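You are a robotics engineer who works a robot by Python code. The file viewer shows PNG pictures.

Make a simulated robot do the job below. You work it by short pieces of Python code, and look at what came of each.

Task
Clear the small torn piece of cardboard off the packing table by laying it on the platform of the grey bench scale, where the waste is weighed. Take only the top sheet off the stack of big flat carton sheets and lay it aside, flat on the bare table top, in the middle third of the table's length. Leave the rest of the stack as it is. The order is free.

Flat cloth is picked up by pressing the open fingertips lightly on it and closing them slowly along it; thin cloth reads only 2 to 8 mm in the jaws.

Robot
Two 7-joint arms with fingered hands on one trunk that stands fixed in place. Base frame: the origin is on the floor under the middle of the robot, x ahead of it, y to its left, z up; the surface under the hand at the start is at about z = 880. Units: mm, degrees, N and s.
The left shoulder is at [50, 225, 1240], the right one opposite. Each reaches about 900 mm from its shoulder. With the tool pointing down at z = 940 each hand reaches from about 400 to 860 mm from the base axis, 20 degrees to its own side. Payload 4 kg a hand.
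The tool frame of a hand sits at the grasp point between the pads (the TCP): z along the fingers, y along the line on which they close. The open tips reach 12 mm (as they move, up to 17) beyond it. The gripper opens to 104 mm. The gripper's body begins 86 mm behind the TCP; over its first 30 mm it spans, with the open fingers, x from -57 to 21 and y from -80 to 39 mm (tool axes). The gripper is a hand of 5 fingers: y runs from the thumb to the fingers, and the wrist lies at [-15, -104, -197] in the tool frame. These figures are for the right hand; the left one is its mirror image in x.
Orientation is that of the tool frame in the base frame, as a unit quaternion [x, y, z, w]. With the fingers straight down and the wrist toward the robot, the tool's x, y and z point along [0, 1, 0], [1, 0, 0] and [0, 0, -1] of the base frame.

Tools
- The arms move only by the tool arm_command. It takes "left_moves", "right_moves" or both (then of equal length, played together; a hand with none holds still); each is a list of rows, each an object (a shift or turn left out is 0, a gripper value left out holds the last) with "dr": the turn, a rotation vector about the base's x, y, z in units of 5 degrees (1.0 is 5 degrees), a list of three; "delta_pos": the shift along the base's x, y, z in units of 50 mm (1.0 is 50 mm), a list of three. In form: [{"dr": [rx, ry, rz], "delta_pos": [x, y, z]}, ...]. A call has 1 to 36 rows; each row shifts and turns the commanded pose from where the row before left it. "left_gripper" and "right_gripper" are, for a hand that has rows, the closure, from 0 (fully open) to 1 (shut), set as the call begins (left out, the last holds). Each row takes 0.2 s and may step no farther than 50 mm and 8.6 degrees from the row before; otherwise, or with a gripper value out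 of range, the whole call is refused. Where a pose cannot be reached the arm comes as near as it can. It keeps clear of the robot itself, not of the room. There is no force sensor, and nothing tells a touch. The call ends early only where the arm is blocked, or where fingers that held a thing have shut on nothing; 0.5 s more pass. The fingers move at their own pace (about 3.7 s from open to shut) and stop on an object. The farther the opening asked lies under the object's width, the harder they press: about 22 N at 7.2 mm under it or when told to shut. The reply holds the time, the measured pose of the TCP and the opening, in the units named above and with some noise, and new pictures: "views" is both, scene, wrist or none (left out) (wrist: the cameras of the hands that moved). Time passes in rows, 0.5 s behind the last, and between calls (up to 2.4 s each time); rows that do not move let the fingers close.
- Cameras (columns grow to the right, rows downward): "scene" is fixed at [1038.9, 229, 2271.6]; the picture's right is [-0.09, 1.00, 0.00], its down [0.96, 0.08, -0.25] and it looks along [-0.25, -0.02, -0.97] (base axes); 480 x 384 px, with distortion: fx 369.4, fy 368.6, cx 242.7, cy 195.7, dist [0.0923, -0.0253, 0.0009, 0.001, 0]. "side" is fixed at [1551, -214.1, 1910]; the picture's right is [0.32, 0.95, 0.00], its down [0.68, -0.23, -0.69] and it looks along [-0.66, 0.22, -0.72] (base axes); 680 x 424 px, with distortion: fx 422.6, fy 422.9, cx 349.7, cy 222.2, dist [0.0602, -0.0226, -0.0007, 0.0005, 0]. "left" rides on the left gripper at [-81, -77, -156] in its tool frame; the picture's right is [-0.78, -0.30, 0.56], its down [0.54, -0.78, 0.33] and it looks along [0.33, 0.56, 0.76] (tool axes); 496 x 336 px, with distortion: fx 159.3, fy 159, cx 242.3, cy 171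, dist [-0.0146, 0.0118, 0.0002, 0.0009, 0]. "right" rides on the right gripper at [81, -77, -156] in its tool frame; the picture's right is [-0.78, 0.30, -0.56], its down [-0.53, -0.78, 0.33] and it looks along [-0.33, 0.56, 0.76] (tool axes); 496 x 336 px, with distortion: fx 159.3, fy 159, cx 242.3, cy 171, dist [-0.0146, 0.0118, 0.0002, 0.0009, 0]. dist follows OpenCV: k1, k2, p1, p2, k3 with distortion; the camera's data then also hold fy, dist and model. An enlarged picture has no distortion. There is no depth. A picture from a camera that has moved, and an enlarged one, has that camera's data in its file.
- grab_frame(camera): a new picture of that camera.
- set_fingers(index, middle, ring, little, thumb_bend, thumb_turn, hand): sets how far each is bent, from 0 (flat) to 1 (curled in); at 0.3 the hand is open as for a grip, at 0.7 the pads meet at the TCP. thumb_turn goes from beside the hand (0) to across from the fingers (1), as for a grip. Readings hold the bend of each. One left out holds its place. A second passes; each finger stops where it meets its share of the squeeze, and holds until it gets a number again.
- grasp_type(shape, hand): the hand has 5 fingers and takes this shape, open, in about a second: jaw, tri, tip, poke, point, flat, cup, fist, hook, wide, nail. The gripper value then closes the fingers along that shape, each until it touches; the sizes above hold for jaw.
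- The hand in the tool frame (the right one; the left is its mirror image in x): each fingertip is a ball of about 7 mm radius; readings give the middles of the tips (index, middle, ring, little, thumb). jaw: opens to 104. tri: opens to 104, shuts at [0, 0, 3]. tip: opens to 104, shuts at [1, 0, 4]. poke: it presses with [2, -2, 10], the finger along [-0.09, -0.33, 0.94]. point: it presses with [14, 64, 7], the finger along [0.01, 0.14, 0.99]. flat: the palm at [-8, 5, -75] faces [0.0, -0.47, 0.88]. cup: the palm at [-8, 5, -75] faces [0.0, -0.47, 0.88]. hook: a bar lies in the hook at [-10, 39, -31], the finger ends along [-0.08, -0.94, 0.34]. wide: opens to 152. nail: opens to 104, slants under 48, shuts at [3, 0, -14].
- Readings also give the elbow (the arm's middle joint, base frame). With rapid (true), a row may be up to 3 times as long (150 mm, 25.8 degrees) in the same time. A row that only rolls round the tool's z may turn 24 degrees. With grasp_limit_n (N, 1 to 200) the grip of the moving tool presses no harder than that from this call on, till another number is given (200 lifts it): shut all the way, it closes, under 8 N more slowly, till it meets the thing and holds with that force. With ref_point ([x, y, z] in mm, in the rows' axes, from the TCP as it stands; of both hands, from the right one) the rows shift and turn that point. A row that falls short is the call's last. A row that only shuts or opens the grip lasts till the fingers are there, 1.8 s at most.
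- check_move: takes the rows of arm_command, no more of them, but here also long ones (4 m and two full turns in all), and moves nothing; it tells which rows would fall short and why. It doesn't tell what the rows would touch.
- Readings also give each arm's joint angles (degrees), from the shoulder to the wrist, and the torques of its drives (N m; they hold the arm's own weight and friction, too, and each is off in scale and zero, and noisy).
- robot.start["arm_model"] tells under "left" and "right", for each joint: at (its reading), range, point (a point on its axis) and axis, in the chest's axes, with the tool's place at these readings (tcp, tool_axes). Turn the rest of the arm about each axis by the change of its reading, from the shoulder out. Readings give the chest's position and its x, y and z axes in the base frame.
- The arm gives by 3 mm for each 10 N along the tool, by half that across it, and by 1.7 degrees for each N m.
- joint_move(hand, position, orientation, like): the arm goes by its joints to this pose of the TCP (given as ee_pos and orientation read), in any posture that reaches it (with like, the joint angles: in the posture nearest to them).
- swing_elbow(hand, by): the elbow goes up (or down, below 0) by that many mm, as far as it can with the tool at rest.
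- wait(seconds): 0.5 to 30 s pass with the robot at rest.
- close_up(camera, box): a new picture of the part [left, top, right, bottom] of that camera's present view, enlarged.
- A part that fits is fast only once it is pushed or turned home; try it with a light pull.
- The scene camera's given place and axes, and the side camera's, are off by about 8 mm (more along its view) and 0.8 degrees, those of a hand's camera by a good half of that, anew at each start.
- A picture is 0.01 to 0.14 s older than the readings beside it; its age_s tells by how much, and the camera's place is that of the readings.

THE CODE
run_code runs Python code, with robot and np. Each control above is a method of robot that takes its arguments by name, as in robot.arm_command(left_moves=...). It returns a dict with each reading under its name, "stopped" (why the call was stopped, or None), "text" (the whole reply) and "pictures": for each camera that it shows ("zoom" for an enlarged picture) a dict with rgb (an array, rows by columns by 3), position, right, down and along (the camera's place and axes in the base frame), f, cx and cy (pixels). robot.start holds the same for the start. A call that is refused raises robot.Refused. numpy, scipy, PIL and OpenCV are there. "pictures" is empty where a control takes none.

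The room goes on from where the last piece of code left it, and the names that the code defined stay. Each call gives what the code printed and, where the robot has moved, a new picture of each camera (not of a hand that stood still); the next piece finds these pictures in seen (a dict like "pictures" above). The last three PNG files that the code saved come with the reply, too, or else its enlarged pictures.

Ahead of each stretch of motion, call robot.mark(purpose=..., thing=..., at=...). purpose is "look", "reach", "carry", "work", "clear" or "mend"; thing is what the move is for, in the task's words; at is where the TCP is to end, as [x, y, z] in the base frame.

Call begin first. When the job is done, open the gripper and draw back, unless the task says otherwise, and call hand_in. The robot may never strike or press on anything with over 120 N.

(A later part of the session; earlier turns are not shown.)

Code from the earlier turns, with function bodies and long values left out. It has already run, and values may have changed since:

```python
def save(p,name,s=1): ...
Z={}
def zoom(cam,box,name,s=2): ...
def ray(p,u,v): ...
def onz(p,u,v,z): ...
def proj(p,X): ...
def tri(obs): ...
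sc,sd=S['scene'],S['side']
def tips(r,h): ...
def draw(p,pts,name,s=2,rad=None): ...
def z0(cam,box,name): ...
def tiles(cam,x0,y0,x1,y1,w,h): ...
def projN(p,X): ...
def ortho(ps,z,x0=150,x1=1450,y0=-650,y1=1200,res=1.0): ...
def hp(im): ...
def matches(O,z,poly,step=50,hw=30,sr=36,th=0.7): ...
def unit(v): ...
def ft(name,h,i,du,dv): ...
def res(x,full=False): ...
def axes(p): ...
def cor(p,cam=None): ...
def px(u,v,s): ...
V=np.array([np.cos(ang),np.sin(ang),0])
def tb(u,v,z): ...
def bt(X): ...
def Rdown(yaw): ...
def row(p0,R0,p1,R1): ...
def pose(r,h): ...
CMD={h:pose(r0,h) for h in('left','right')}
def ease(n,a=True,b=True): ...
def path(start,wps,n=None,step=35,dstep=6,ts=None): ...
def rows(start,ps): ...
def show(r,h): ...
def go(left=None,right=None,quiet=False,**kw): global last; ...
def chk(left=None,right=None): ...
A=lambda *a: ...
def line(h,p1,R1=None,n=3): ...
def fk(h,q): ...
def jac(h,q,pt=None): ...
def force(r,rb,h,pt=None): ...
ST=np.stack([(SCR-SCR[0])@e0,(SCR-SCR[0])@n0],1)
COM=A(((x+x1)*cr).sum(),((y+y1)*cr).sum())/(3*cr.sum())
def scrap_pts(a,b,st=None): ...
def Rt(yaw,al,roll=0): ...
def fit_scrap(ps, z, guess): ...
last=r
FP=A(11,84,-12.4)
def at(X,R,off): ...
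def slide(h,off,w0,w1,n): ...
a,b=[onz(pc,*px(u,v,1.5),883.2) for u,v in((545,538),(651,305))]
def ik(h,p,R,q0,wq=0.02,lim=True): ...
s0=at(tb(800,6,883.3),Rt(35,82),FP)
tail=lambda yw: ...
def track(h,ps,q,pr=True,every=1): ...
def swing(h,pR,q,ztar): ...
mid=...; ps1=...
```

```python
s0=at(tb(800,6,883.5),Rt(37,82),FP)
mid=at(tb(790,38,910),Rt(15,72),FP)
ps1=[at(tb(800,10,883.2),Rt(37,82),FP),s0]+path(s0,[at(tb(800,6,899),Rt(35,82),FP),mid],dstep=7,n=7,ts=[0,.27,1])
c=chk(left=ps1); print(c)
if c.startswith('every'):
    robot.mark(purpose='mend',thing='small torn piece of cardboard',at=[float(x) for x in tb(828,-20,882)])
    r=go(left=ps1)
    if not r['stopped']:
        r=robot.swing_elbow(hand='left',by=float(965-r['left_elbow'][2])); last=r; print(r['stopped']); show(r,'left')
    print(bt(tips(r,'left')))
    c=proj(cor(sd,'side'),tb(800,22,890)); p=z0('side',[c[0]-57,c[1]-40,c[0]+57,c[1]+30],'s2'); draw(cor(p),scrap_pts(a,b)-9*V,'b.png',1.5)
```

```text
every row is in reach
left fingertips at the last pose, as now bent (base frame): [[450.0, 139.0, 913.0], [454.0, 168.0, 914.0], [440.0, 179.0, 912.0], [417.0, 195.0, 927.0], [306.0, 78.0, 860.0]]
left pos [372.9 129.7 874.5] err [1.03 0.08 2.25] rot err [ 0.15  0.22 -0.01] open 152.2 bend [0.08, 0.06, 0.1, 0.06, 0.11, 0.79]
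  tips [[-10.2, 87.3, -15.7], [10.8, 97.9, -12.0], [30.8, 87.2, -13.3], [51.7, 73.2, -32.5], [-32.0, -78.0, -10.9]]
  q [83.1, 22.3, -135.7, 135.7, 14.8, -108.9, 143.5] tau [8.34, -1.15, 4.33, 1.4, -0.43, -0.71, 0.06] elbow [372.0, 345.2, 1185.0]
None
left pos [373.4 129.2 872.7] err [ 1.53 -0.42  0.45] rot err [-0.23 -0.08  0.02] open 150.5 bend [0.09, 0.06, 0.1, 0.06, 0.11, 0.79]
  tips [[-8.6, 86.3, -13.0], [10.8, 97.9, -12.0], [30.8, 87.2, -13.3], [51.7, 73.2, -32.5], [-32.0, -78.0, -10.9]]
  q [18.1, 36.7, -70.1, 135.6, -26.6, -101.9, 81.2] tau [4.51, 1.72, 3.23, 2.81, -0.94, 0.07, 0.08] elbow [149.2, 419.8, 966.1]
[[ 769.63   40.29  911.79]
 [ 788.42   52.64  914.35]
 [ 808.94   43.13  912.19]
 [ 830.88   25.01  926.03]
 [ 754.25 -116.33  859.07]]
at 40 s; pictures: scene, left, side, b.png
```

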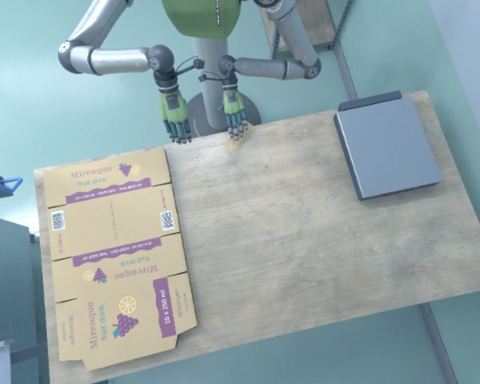

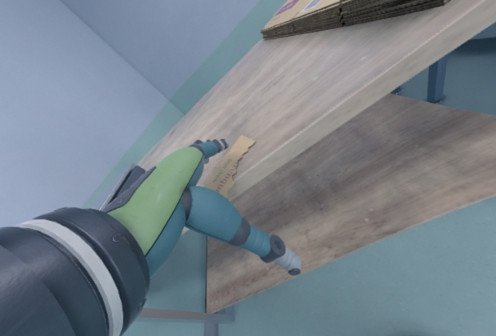

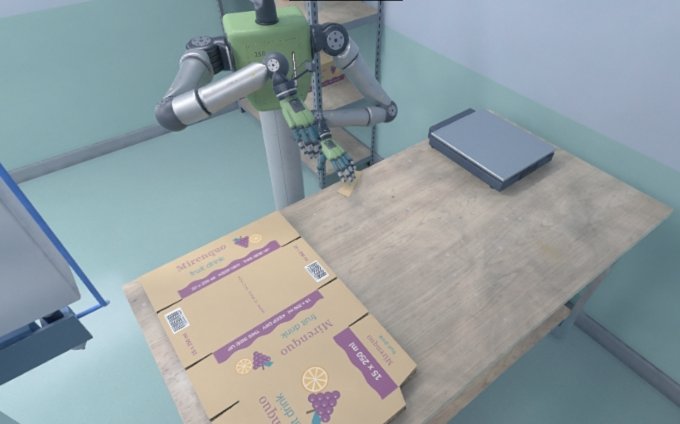

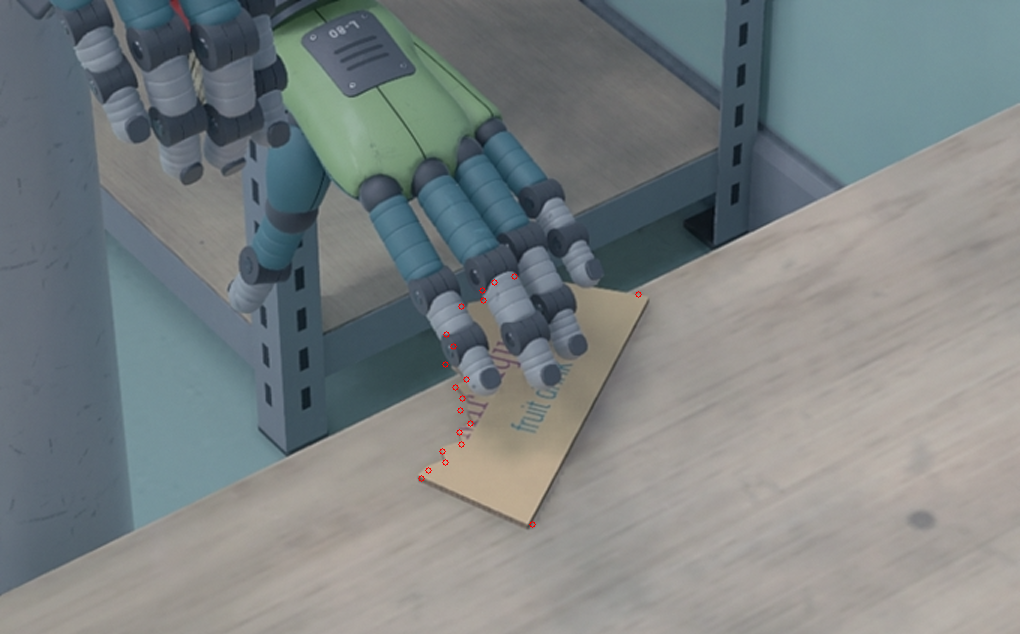

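```python
pc=cor(Z['s2']); a,b=[onz(pc,*px(u,v,1.5),883.2) for u,v in((528,525),(648,297))]; e=b-a; print(np.degrees(np.arctan2(e[1],e[0])),bt(scrap_pts(a,b,[COM])))
print(bt(scrap_pts(a,b))[11:])
Rq=Rt(3,24)
ps1=path(CMD['left'],[(tb(815,-68,882),Rt(8,46))],dstep=7,n=5)
ps2=path(ps1[-1],[(tb(828,-50,882),Rq)],n=7)
c=chk(left=ps1+ps2+[(tb(828,-17,882),Rq),(tb(828,-17,950),Rq),(tb(900,30,1020),Rt(20,24)),(tb(1165,200,1020),Rt(90,28)),(tb(1165,200,950),Rt(90,28))]); print(c)
if c.startswith('every'):
    r=go(left=ps1,quiet=True)
    if not r['stopped']:
        r=go(left=ps2,left_gripper=0.65)
    print(r['left_shape'],bt(tips(r,'left')))
    p=z0('left',[190,110,330,250],'l2'); draw(cor(p),list(scrap_pts(a,b))+[tb(u,0,880) for u in range(700,950,20)],'a.png',2.5)
```

```text
141.57710083775186 [[804.95  24.14 883.2 ]]
[[786.31   7.73 883.2 ]
 [785.44  -5.04 883.2 ]
 [795.19 -12.32 883.2 ]
 [797.79 -19.96 883.2 ]
 [813.77 -30.61 883.2 ]
 [823.42 -27.59 883.2 ]
 [827.3  -33.32 883.2 ]
 [834.42 -34.13 883.2 ]
 [843.49 -31.94 883.2 ]
 [877.06  10.17 883.2 ]]
every row is in reach
left fingertips at the last pose, as now bent (base frame): [[490.0, 595.0, 1034.0], [470.0, 601.0, 1044.0], [450.0, 595.0, 1034.0], [429.0, 571.0, 1031.0], [513.0, 520.0, 888.0]]
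Traceback (most recent call last):
  File "code41", line 9, in <module>
    r=go(left=ps1,quiet=True)
  File "code11", line 37, in go
    r=robot.arm_command(**kw); last=r; LOG.append(r)
Refused: row 3 steps farther than a row can; nothing moved
at 40 s; pictures: scene, side
```

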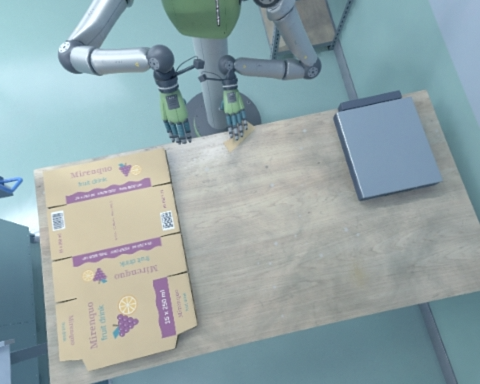

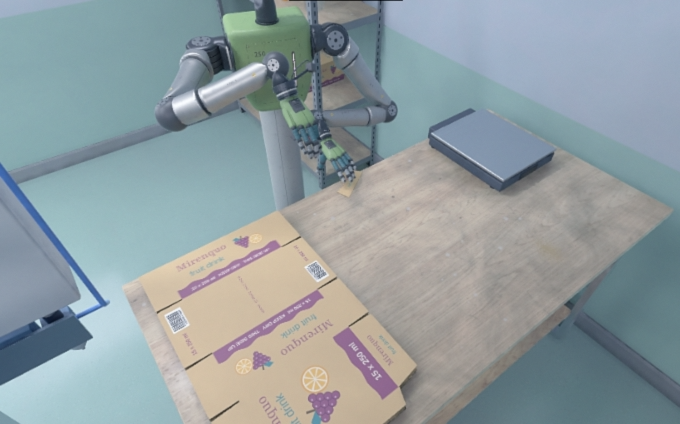

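```python
ps1=path(CMD['left'],[(tb(815,-70,882),Rt(8,46))],n=6)
ps2=path(ps1[-1],[(tb(829,-58,882),Rq)],n=7)
r=go(left=ps1,quiet=True)
if not r['stopped']:
    r=go(left=ps2,left_gripper=0.62)
print(r['left_shape'],bt(tips(r,'left')))
p=z0('left',[190,110,330,250],'l2'); draw(cor(p),list(scrap_pts(a,b))+[tb(u,0,880) for u in range(700,950,20)],'a.png',2.5)
```

```text
left pos [341.3 166.2 883.5] err [ 2.17 -1.09  1.5 ] rot err [ 0.08 -0.16 -0.15] open 39.9 bend [0.56, 0.56, 0.95, 0.96, 0.55, 1.0]
  tips [[-8.3, 25.0, 3.8], [8.9, 26.1, 3.4], [24.7, -7.4, -54.5], [35.8, -8.3, -61.5], [-0.3, -26.5, 3.5]]
  q [10.5, 48.5, -90.3, 118.6, -91.7, -93.8, 109.1] tau [2.23, 2.9, 2.04, 3.24, -0.84, -0.33, 0.04] elbow [94.7, 475.5, 996.5]
tri [[ 815.7   -45.35  904.82]
 [ 832.28  -40.77  906.01]
 [ 864.96 -100.8   898.78]
 [ 877.44 -104.42  900.8 ]
 [ 829.    -63.58  857.84]]
at 44 s; pictures: scene, left, side, a.png
```

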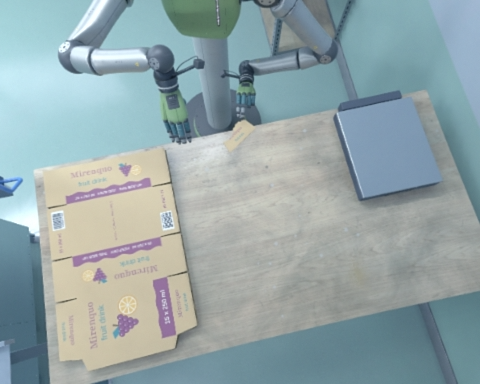

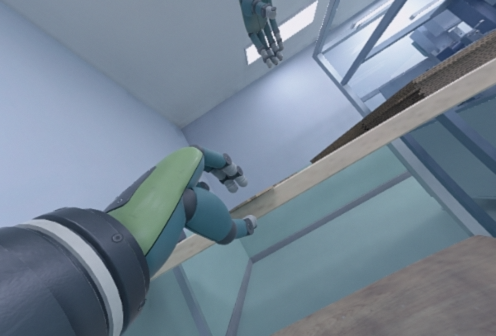

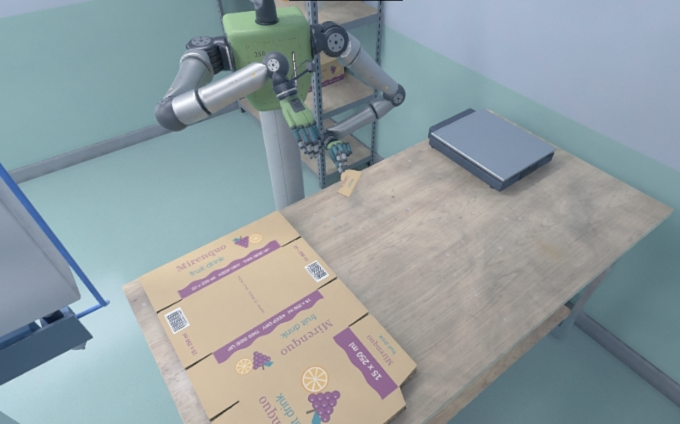

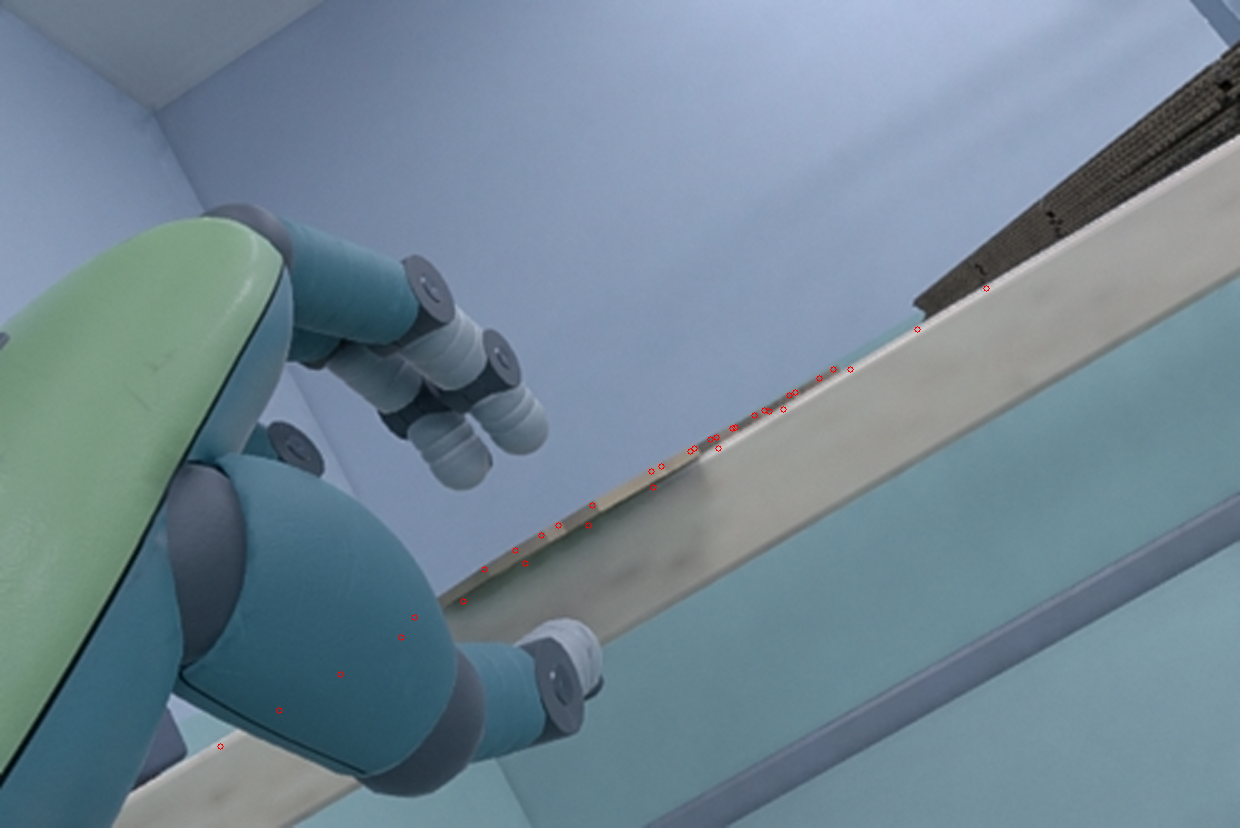

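```python
r=go(left=line('left',tb(830,-17,882.5),n=3),quiet=True); print(bt(tips(r,'left'))[[0,1,4]])
r=go(left=[CMD['left']]*7,left_gripper=1.0,grasp_limit_n=9); print(bt(tips(r,'left'))[[0,1,4]])
p=z0('left',[190,130,310,240],'l2'); save(p,'a.png',2.5)
c=proj(cor(sd,'side'),tb(800,22,890)); p=z0('side',[c[0]-57,c[1]-40,c[0]+57,c[1]+30],'s2'); draw(cor(p),scrap_pts(a,b),'b.png',1.5)
```

```text
[[817.15  -4.16 905.82]
 [833.51  -0.69 905.51]
 [830.29 -23.55 857.35]]
left pos [378.5 179.8 883.4] err [ 0.7  -1.13  0.9 ] rot err [ 0.18 -0.21  0.01] open 2.0 bend [0.7, 0.7, 1.0, 1.0, 0.68, 1.0]
  tips [[-8.0, 7.2, 4.2], [8.4, 7.1, 3.8], [25.2, -5.7, -66.0], [36.5, -5.8, -69.5], [0.1, -8.3, 2.9]]
  q [13.5, 49.8, -87.3, 117.0, -87.6, -90.1, 111.9] tau [2.12, 3.42, 2.01, 2.52, -0.5, -0.19, 0.07] elbow [103.7, 481.1, 1005.1]
[[819.22 -12.25 888.27]
 [835.16  -8.39 888.39]
 [829.01 -17.32 874.64]]
at 48 s; pictures: scene, left, side, a.png, b.png
```

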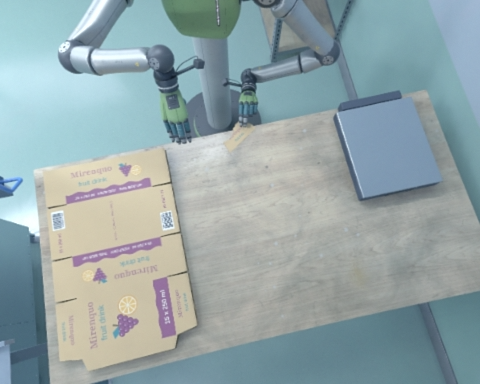

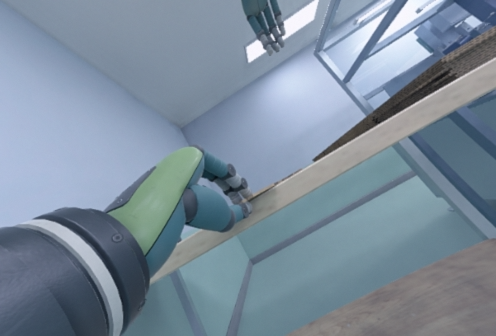

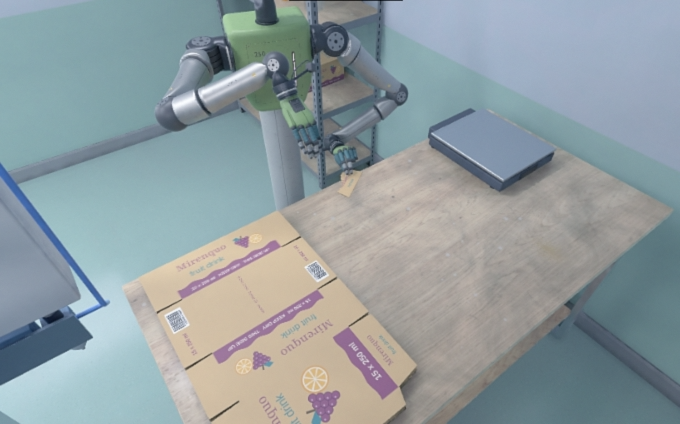

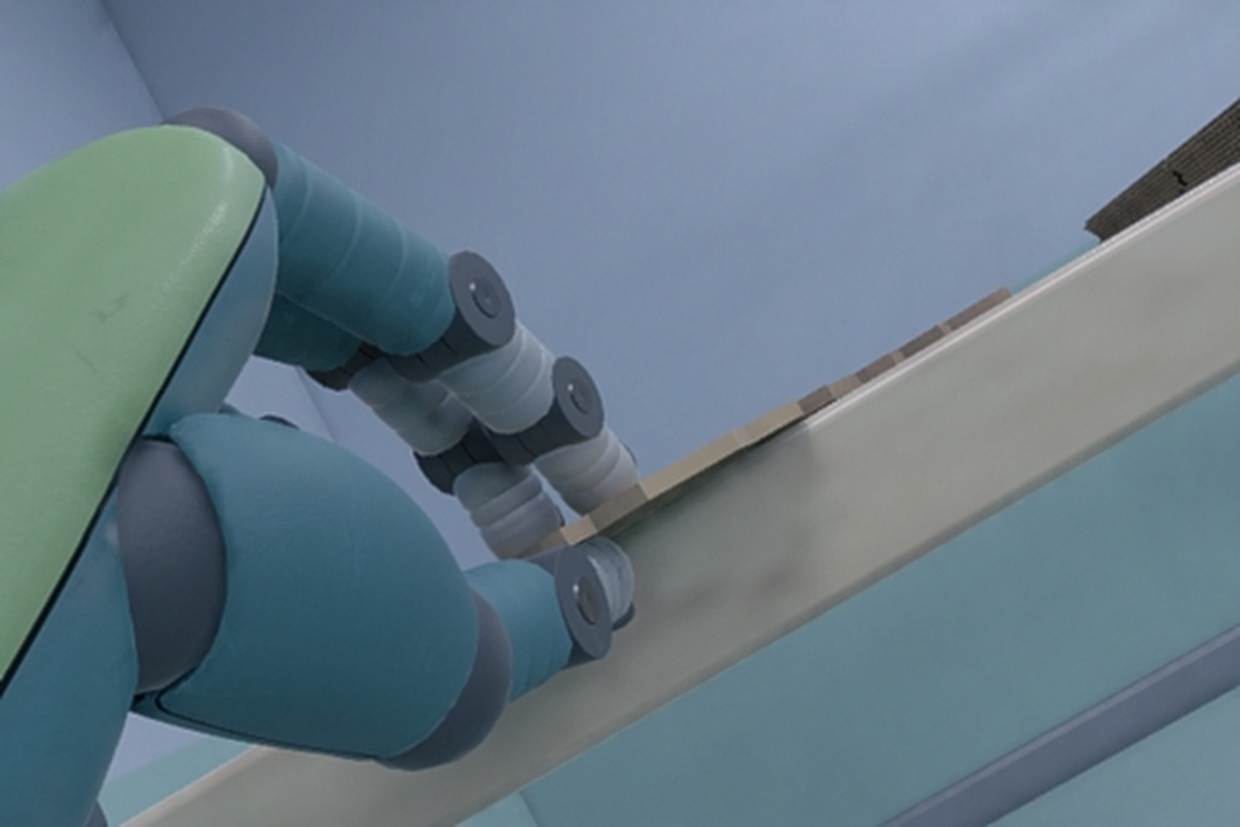

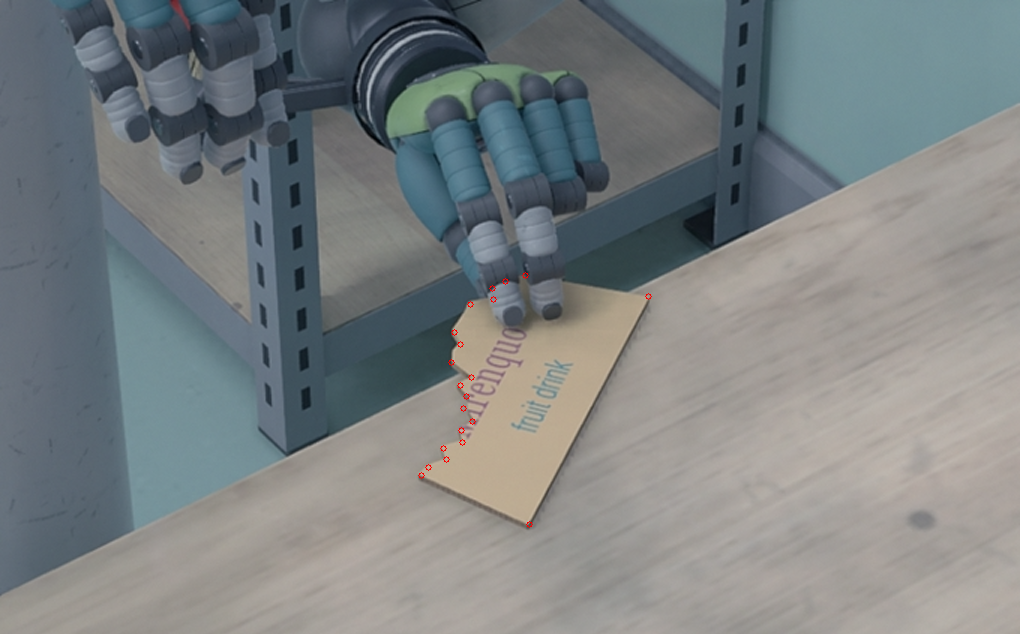

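```python
robot.mark(purpose='carry',thing='small torn piece of cardboard',at=[float(x) for x in tb(1172,220,950)])
r=go(left=[(tb(830,-17,887),Rq),(tb(830,-17,896),Rq),(tb(830,-16,908),Rq),(tb(832,-10,922),Rq),(tb(836,0,932),Rq)]); print(bt(tips(r,'left'))[[0,1,4]])
p=z0('left',[190,130,330,260],'l2'); save(p,'a.png',2.5)
c=proj(cor(sd,'side'),tb(805,35,920)); p=z0('side',[c[0]-57,c[1]-40,c[0]+57,c[1]+30],'s2'); save(p,'b.png',1.5)
```

```text
left pos [393.7 192.3 933.6] err [1.59 0.4  1.6 ] rot err [ 0.13 -0.03  0.08] open 1.8 bend [0.7, 0.7, 1.0, 1.0, 0.69, 1.0]
  tips [[-8.0, 7.2, 4.2], [9.0, 6.4, 3.3], [25.5, -5.0, -65.0], [36.8, -5.2, -70.5], [0.7, -6.5, 2.2]]
  q [16.6, 54.9, -85.6, 126.0, -83.1, -87.9, 107.8] tau [3.14, 3.85, 3.15, 2.77, -1.03, -0.35, 0.1] elbow [113.1, 500.5, 1032.6]
[[826.4    6.1  938.46]
 [843.12   9.38 938.13]
 [836.74   1.21 926.77]]
at 50 s; pictures: scene, left, side, a.png, b.png
```

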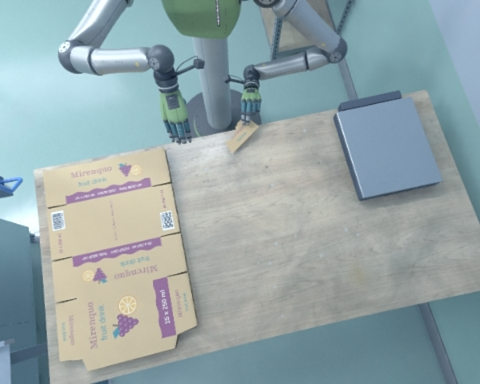

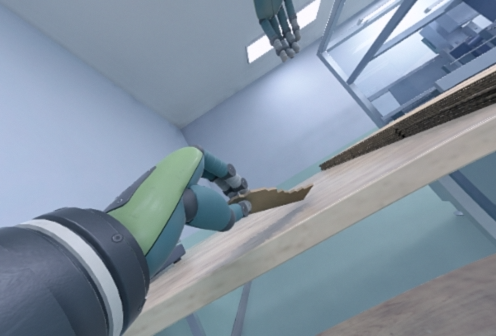

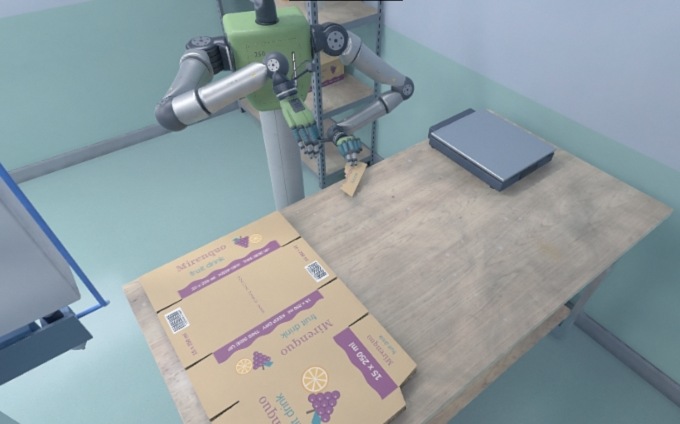

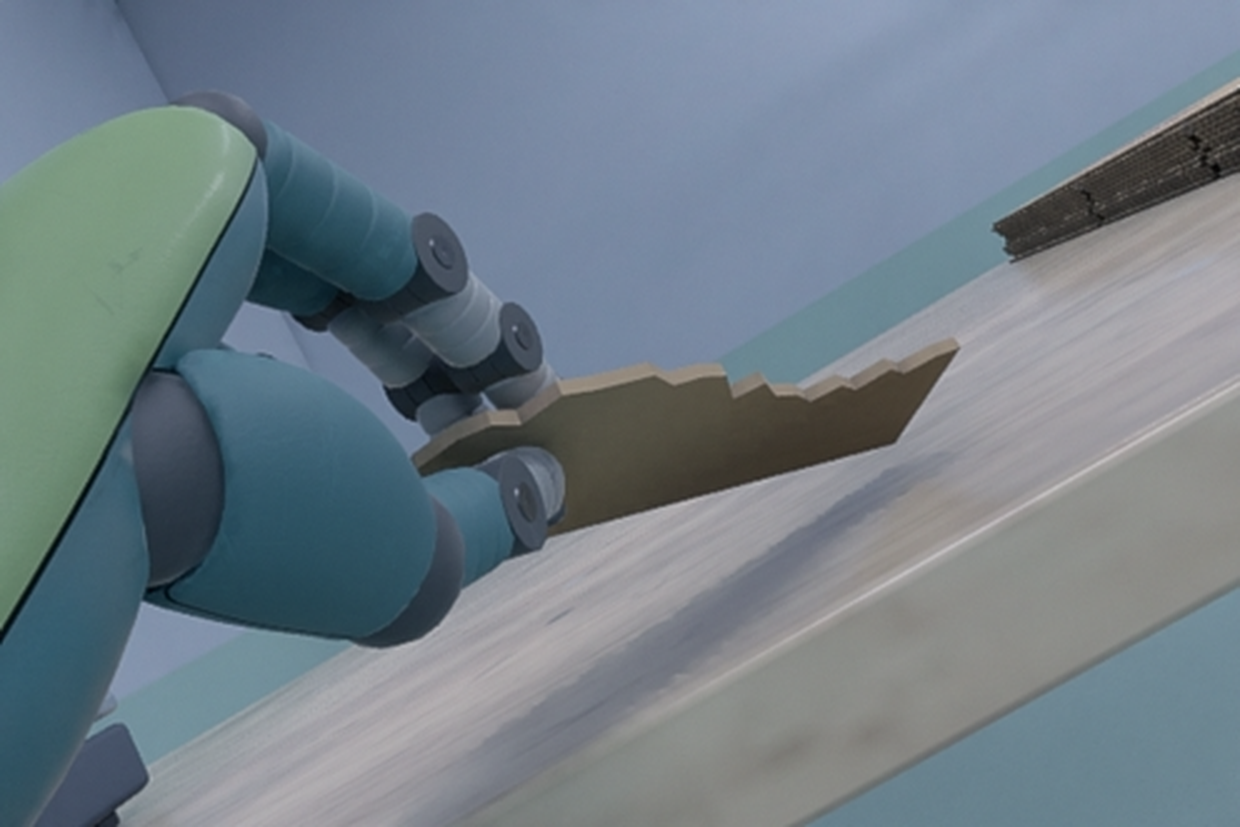

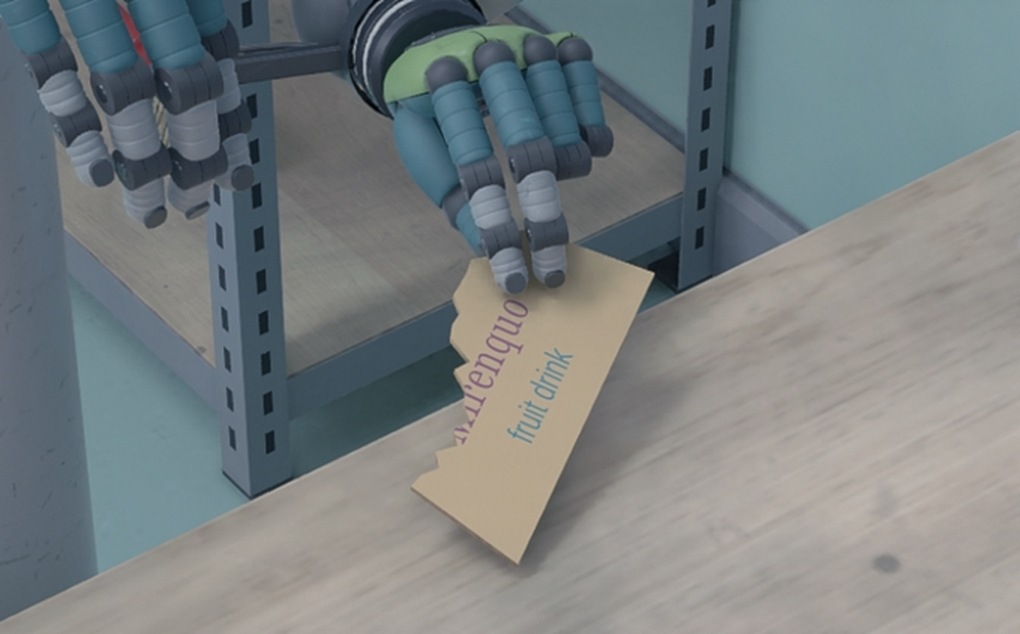

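```python
Rw=Rt(93,28)
pc_=path(CMD['left'],[(tb(870,90,1000),Rt(18,24)),(tb(1040,215,1030),Rt(62,26)),(tb(1168,235,1015),Rw)],step=28,dstep=5.5)
print(len(pc_),chk(left=pc_+[(tb(1171,235,950),Rw),(tb(1135,235,950),Rw),(tb(1140,245,985),Rt(85,42)),(tb(1222,260,975),Rt(75,52)),(tb(1222,260,955),Rt(75,52)),(tb(1310,260,955),Rt(75,52))]))
q=track('left',pc_+[(tb(1171,235,950),Rw)],last['left_joint angles'],every=3); print(fk('left',q)[0][3:],bt(fk('left',q)[0][3:]))
p=z0('scene',[325,110,405,200],'c2'); draw(cor(p),[tb(u,v,z) for v in range(100,400,50) for u,z in((1188,947),(1188,890))],'a.png',2)
```

```text
22 every row is in reach
left fingertips at the last pose, as now bent (base frame): [[503.0, 728.0, 957.0], [486.0, 732.0, 957.0], [458.0, 687.0, 1004.0], [445.0, 687.0, 1008.0], [492.0, 719.0, 950.0]]
[17.0, 55.0, -85.0, 126.0, -82.0, -88.0, 107.0] 0.0 [115.0, 500.0, 1033.0]
[21.0, 55.0, -79.0, 130.0, -72.0, -90.0, 101.0] 0.0 [132.0, 502.0, 1041.0]
[25.0, 55.0, -72.0, 129.0, -62.0, -95.0, 96.0] 0.0 [149.0, 500.0, 1046.0]
[28.0, 54.0, -64.0, 123.0, -54.0, -102.0, 92.0] 0.0 [163.0, 497.0, 1049.0]
[31.0, 53.0, -58.0, 114.0, -47.0, -107.0, 91.0] 0.0 [175.0, 495.0, 1055.0]
[33.0, 52.0, -53.0, 104.0, -43.0, -112.0, 90.0] 0.0 [187.0, 490.0, 1055.0]
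[33.0, 48.0, -45.0, 92.0, -43.0, -115.0, 88.0] 0.0 [195.0, 477.0, 1044.0]
[32.0, 46.0, -39.0, 85.0, -46.0, -115.0, 87.0] 0.0 [198.0, 466.0, 1033.0]
[29.0, 41.0, -40.0, 77.0, -46.0, -112.0, 95.0] 0.0 [196.0, 447.0, 1011.0]
[[ 195.65  447.36 1011.18]
 [ 297.84  429.48  983.06]
 [ 508.47  359.48  950.38]
 [ 505.6   413.81  959.01]] [[1139.73 -107.69 1011.18]
 [1091.09  -16.05  983.06]
 [ 959.31  162.54  950.38]
 [1011.86  176.63  959.01]]
at 50 s; pictures: scene, side, a.png
```

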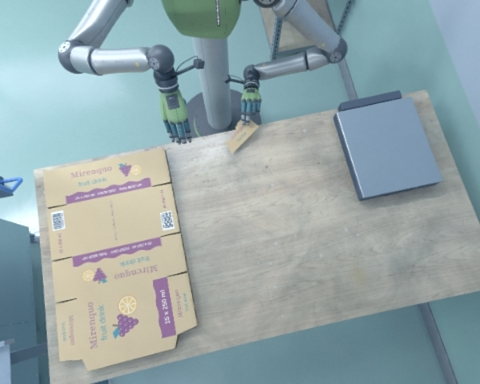

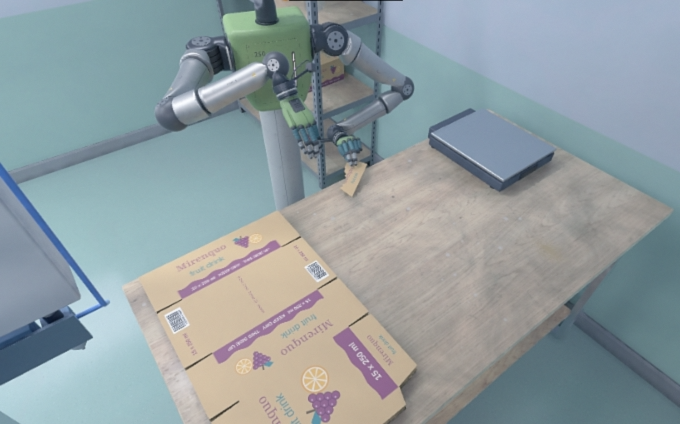

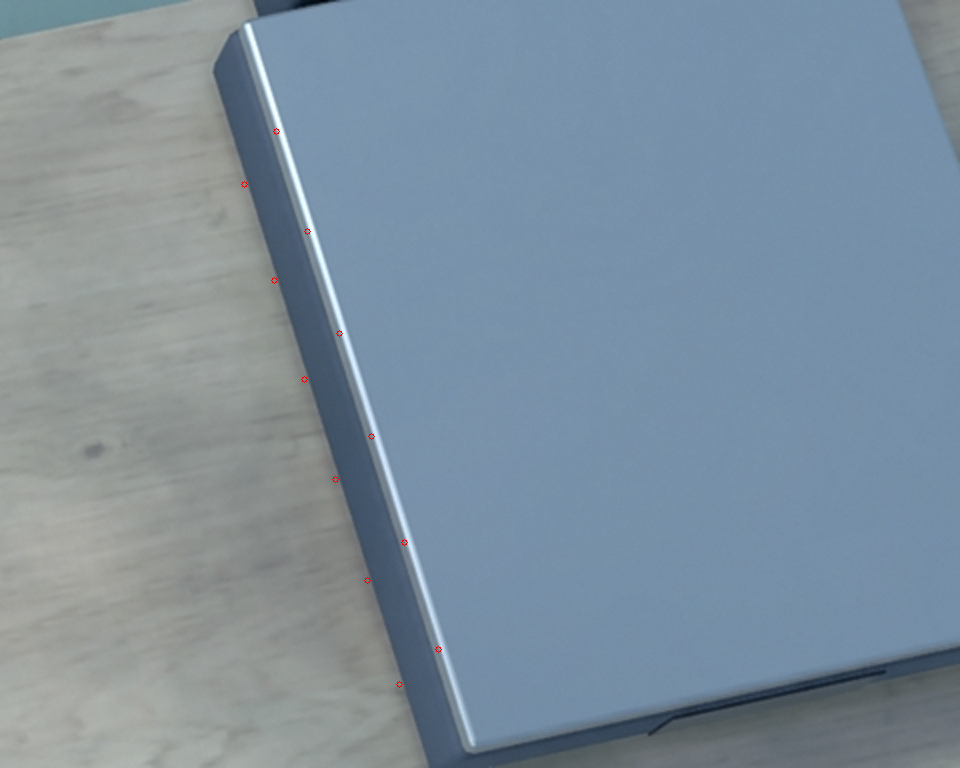

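```python
Rw=Rt(86,28)
robot.mark(purpose='carry',thing='small torn piece of cardboard',at=[float(x) for x in tb(1170,215,951)])
pc_=path(CMD['left'],[(tb(870,90,995),Rt(18,24)),(tb(1040,200,1025),Rt(60,26)),(tb(1166,215,1010),Rw)],step=28,dstep=5.5)
r=go(left=pc_); rb=r; print(bt(tips(r,'left'))[[0,1,4]])
p=z0('left',[190,130,330,260],'l2'); draw(cor(p),[tb(u,v,z) for v in range(100,400,25) for u,z in((1186.5,947),)],'a.png',2.5)
c=proj(cor(sd,'side'),tb(1190,235,980)); p=z0('side',[c[0]-57,c[1]-40,c[0]+57,c[1]+30],'s2'); save(p,'b.png',1.5)
```

```text
left pos [ 495.6  570.9 1010.6] err [ 1.26 -1.36  0.6 ] rot err [-0.25 -0.07 -0.32] open 1.9 bend [0.7, 0.7, 1.0, 1.0, 0.69, 1.0]
  tips [[-8.0, 7.2, 4.2], [9.0, 6.4, 3.3], [24.9, -5.0, -64.9], [36.8, -5.2, -70.5], [0.7, -6.5, 2.2]]
  q [15.4, 36.1, -15.5, 95.3, -61.9, -99.6, 78.2] tau [7.72, 5.91, 4.56, 2.34, -0.93, 0.1, 0.04] elbow [143.2, 424.7, 972.3]
[[1167.85  225.87 1014.97]
 [1173.23  209.7  1014.66]
 [1163.53  214.7  1003.83]]
at 54 s; pictures: scene, left, side, a.png, b.png
```

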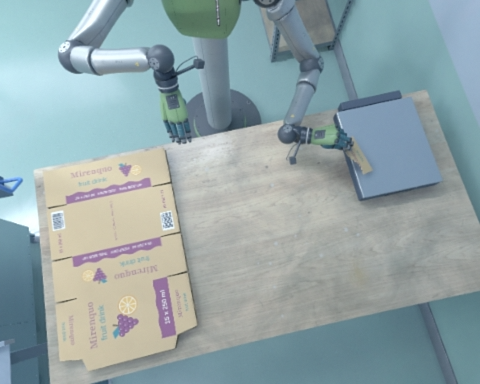

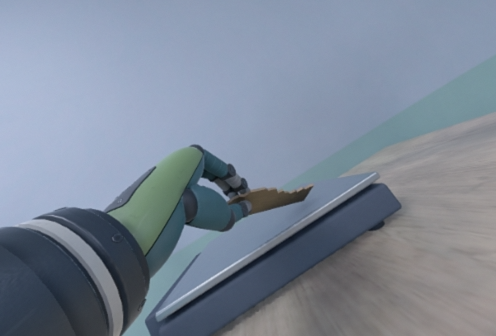

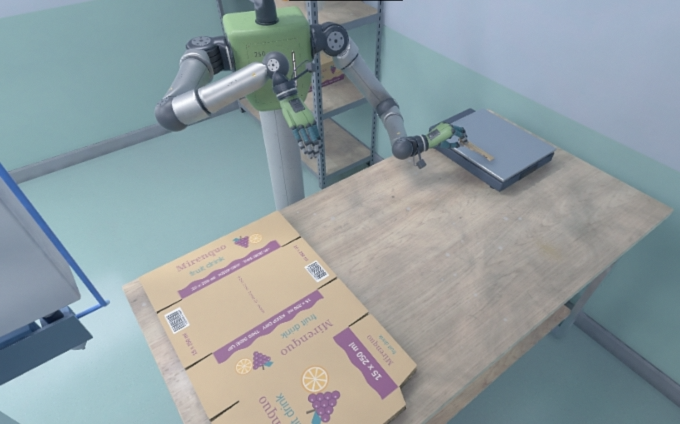

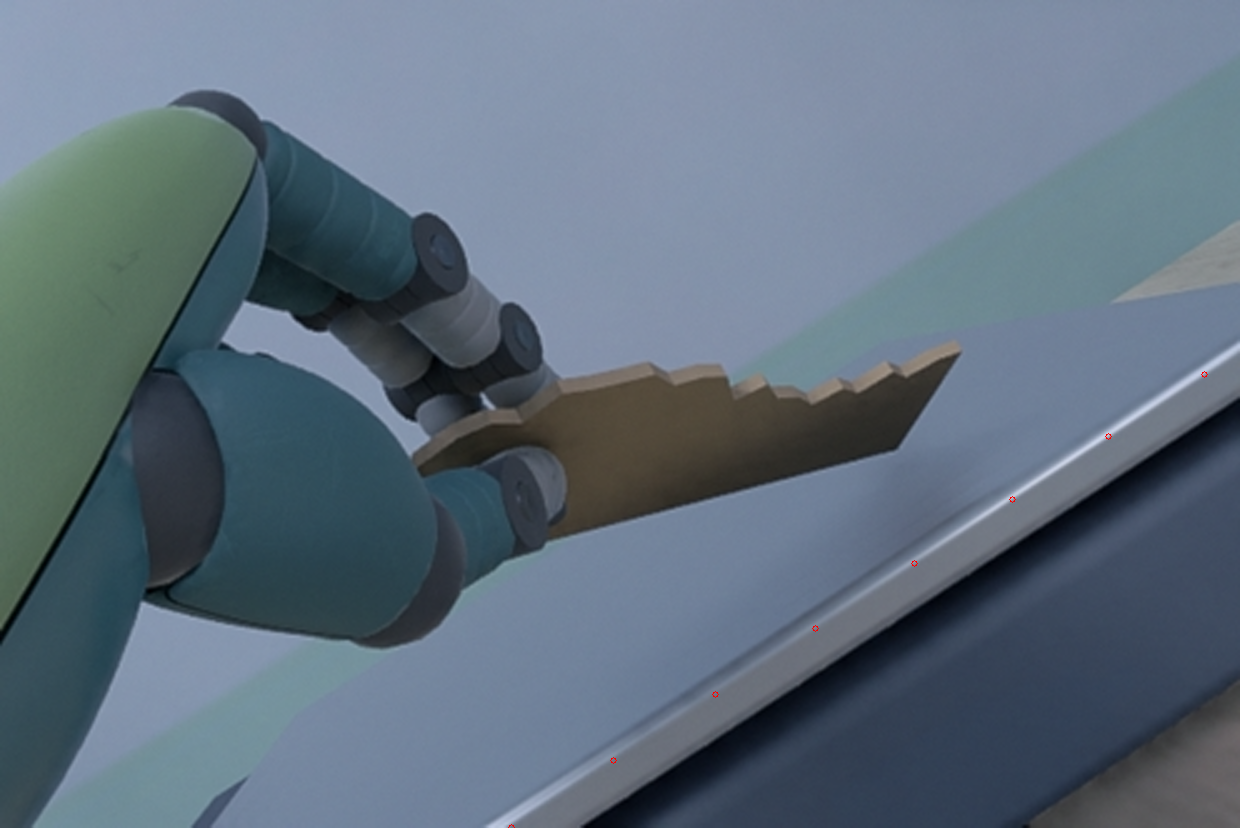

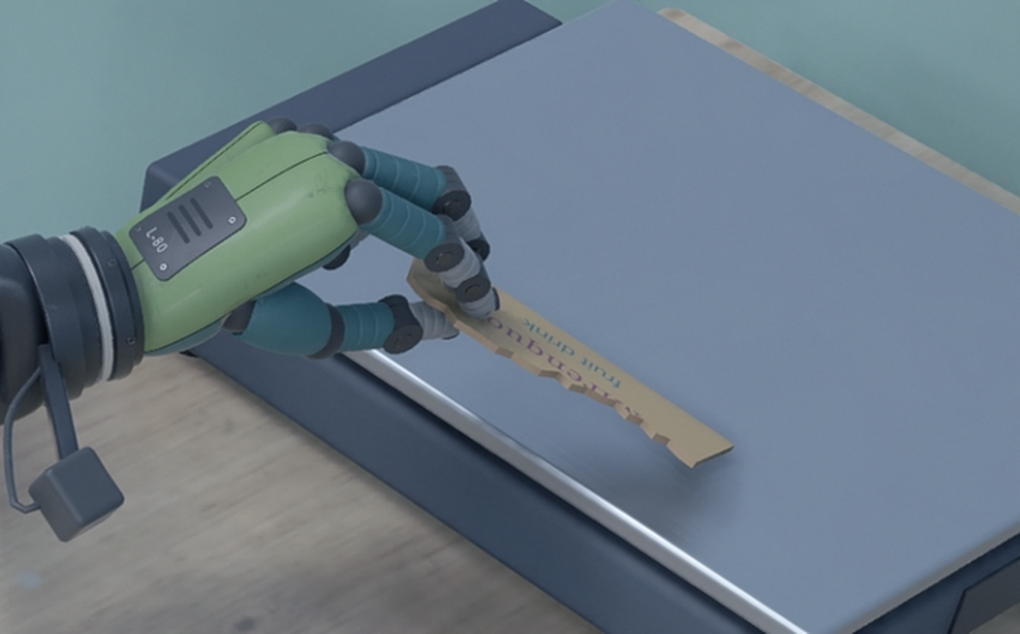

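```python
Rw=Rt(89,29)
ps=[(tb(u,215,z),Rt(yw,29)) for u,z,yw in((1174,1007,87),(1184,1000,88),(1183,991,89),(1180,982,89),(1176,972,89),(1173,963,89),(1171.5,957,89),(1171,953,89))]
q=track('left',ps,last['left_joint angles'],every=8); print(bt(fk('left',q)[0][3:]))
if fk('left',q)[0][4:,2].min()>940:
    r=go(left=ps); print(force(r,rb,'left'),bt(tips(r,'left'))[[0,1,4]])
    p=z0('left',[190,130,330,260],'l2'); draw(cor(p),[tb(u,v,z) for v in range(100,400,25) for u,z in((1186.5,947),)],'a.png',2.5)
    c=proj(cor(sd,'side'),tb(1190,235,950)); p=z0('side',[c[0]-57,c[1]-40,c[0]+57,c[1]+30],'s2'); save(p,'b.png',1.5)
```

```text
[15.0, 36.0, -15.0, 94.0, -61.0, -100.0, 78.0] 0.0 [145.0, 428.0, 970.0]
[15.0, 33.0, -16.0, 86.0, -64.0, -100.0, 86.0] 0.0 [148.0, 409.0, 958.0]
[[1117.77 -165.14  957.73]
 [1075.36  -67.02  946.48]
 [ 964.91  127.97  957.28]
 [1016.49  145.73  964.95]]
left pos [493.2 576.9 955.4] err [ 0.41 -0.12  2.4 ] rot err [0.59 0.01 0.08] open 2.8 bend [0.7, 0.7, 1.0, 1.0, 0.68, 1.0]
  tips [[-8.0, 7.2, 4.2], [8.2, 6.6, 3.1], [24.9, -5.0, -64.9], [36.8, -5.2, -70.5], [-1.2, -9.7, 3.4]]
  q [15.5, 32.1, -16.1, 85.6, -64.7, -99.6, 85.5] tau [6.11, 4.32, 3.29, 2.51, -0.18, -0.07, 0.02] elbow [147.7, 403.6, 956.6]
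[0.72 2.95 3.03] [[1174.9   225.23  959.73]
 [1178.98  209.5   959.73]
 [1168.84  215.95  945.25]]
at 56 s; pictures: scene, left, side, a.png, b.png
```

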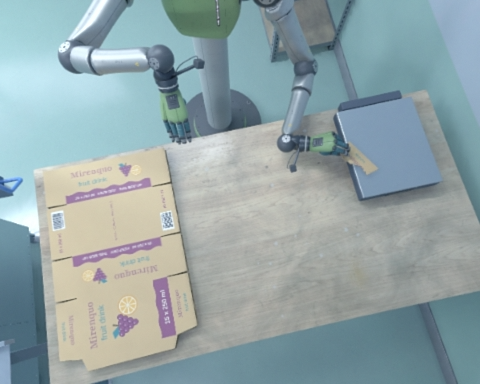

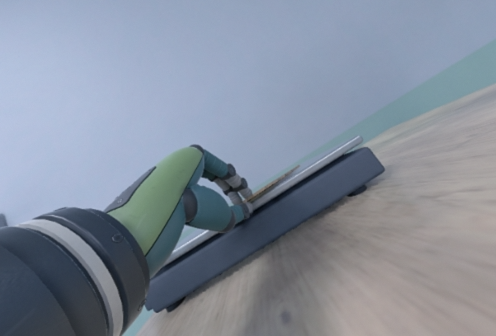

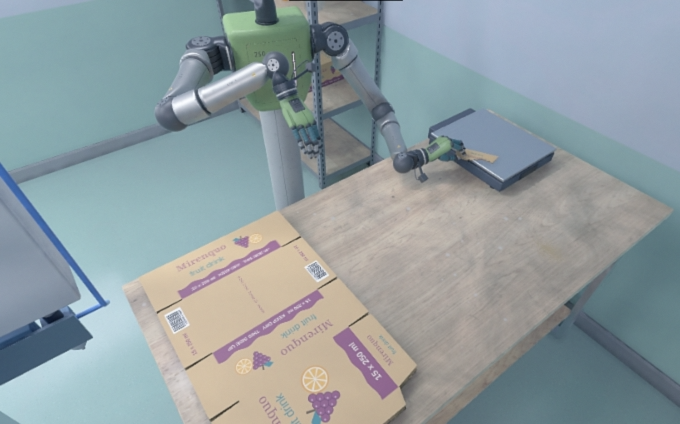

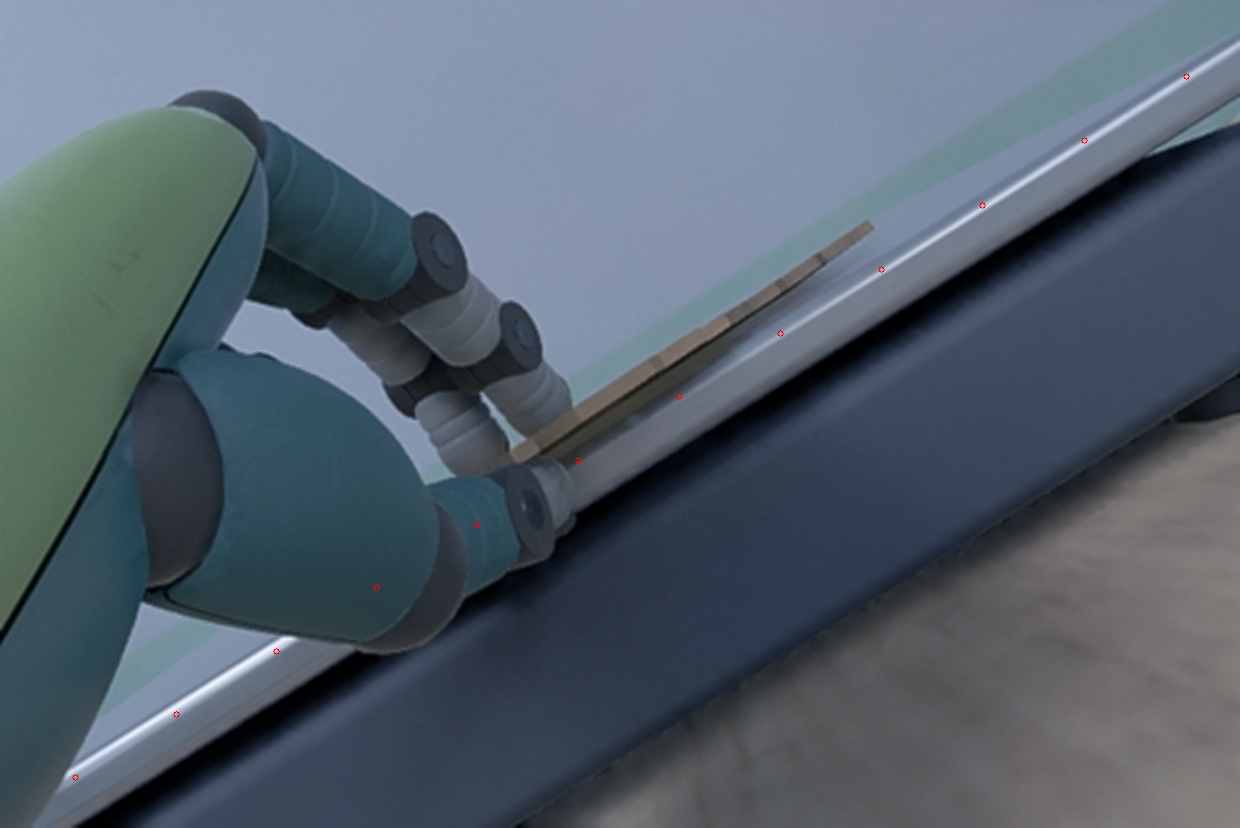

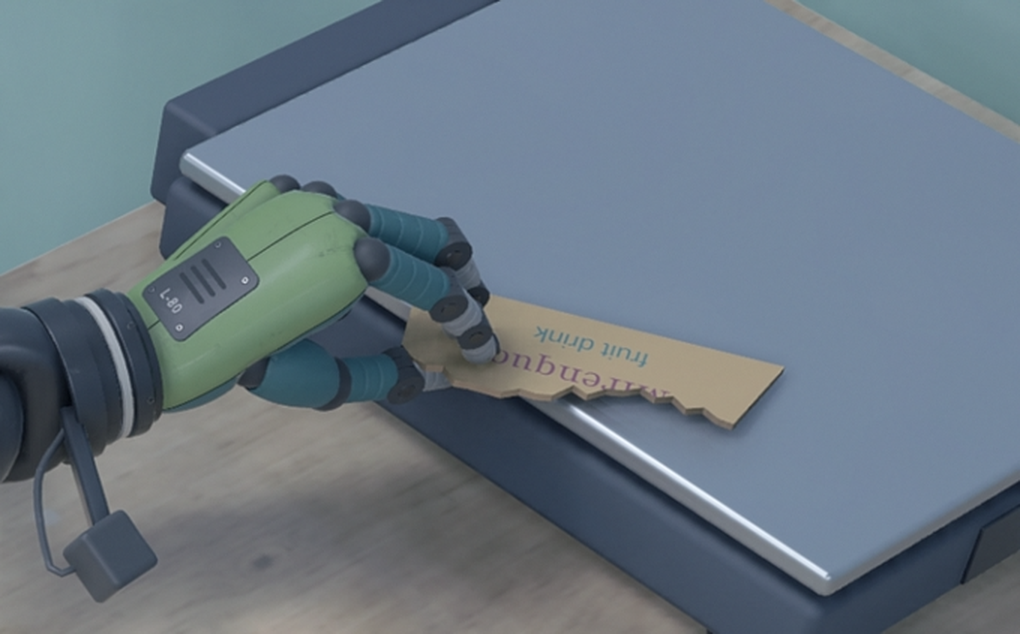

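```python
pc=cor(Z['s2']); a=onz(pc,*px(784,365,1.5),950.5); c_=onz(pc,*px(733,424,1.5),953)
ang0=np.arctan2(ST[1,1],ST[1,0]); d=c_-a; th=np.arctan2(d[1],d[0])-ang0; b=a+149.5*A(np.cos(th),np.sin(th),0)
p=z0('scene',[325,125,405,189],'c2'); draw(cor(p),scrap_pts(a,b),'c.png',2)
cm=bt(scrap_pts(a,b,[COM]))[0]; print(cm,np.degrees(th))
if cm[0]>1202:
    r=go(left=[(tb(1173.5,215,950),Rw)],quiet=True)
    robot.mark(purpose='clear',thing='small torn piece of cardboard',at=[float(x) for x in tb(1135,210,952)])
    r=go(left=[CMD['left']]*4,left_gripper=0.75,grasp_limit_n=200); print(bt(tips(r,'left'))[[0,1,4]])
    p=z0('left',[190,130,330,260],'l2'); save(p,'a.png',2.5)
    p=z0('scene',[325,125,405,189],'c2'); draw(cor(p),scrap_pts(a,b),'c.png',2)
```

```text
[1210.86  244.05  950.5 ] -131.635551067502
left pos [491.9 578.7 950.6] err [-0.12 -0.69  0.6 ] rot err [-0.07  0.17  0.04] open 25.4 bend [0.6, 0.6, 0.95, 0.97, 0.61, 1.0]
  tips [[-8.3, 19.5, 4.4], [7.6, 20.1, 4.4], [25.1, -7.8, -56.4], [36.5, -7.5, -62.1], [0.0, -20.9, 3.4]]
  q [15.3, 32.1, -15.9, 85.4, -64.1, -99.3, 85.8] tau [7.43, 5.84, 4.03, 2.89, -0.98, -0.04, 0.08] elbow [149.5, 406.4, 954.3]
[[1182.76  226.9   965.48]
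 [1188.21  211.96  966.05]
 [1166.1   212.28  930.68]]
at 59 s; pictures: scene, left, side, a.png, c.png
```

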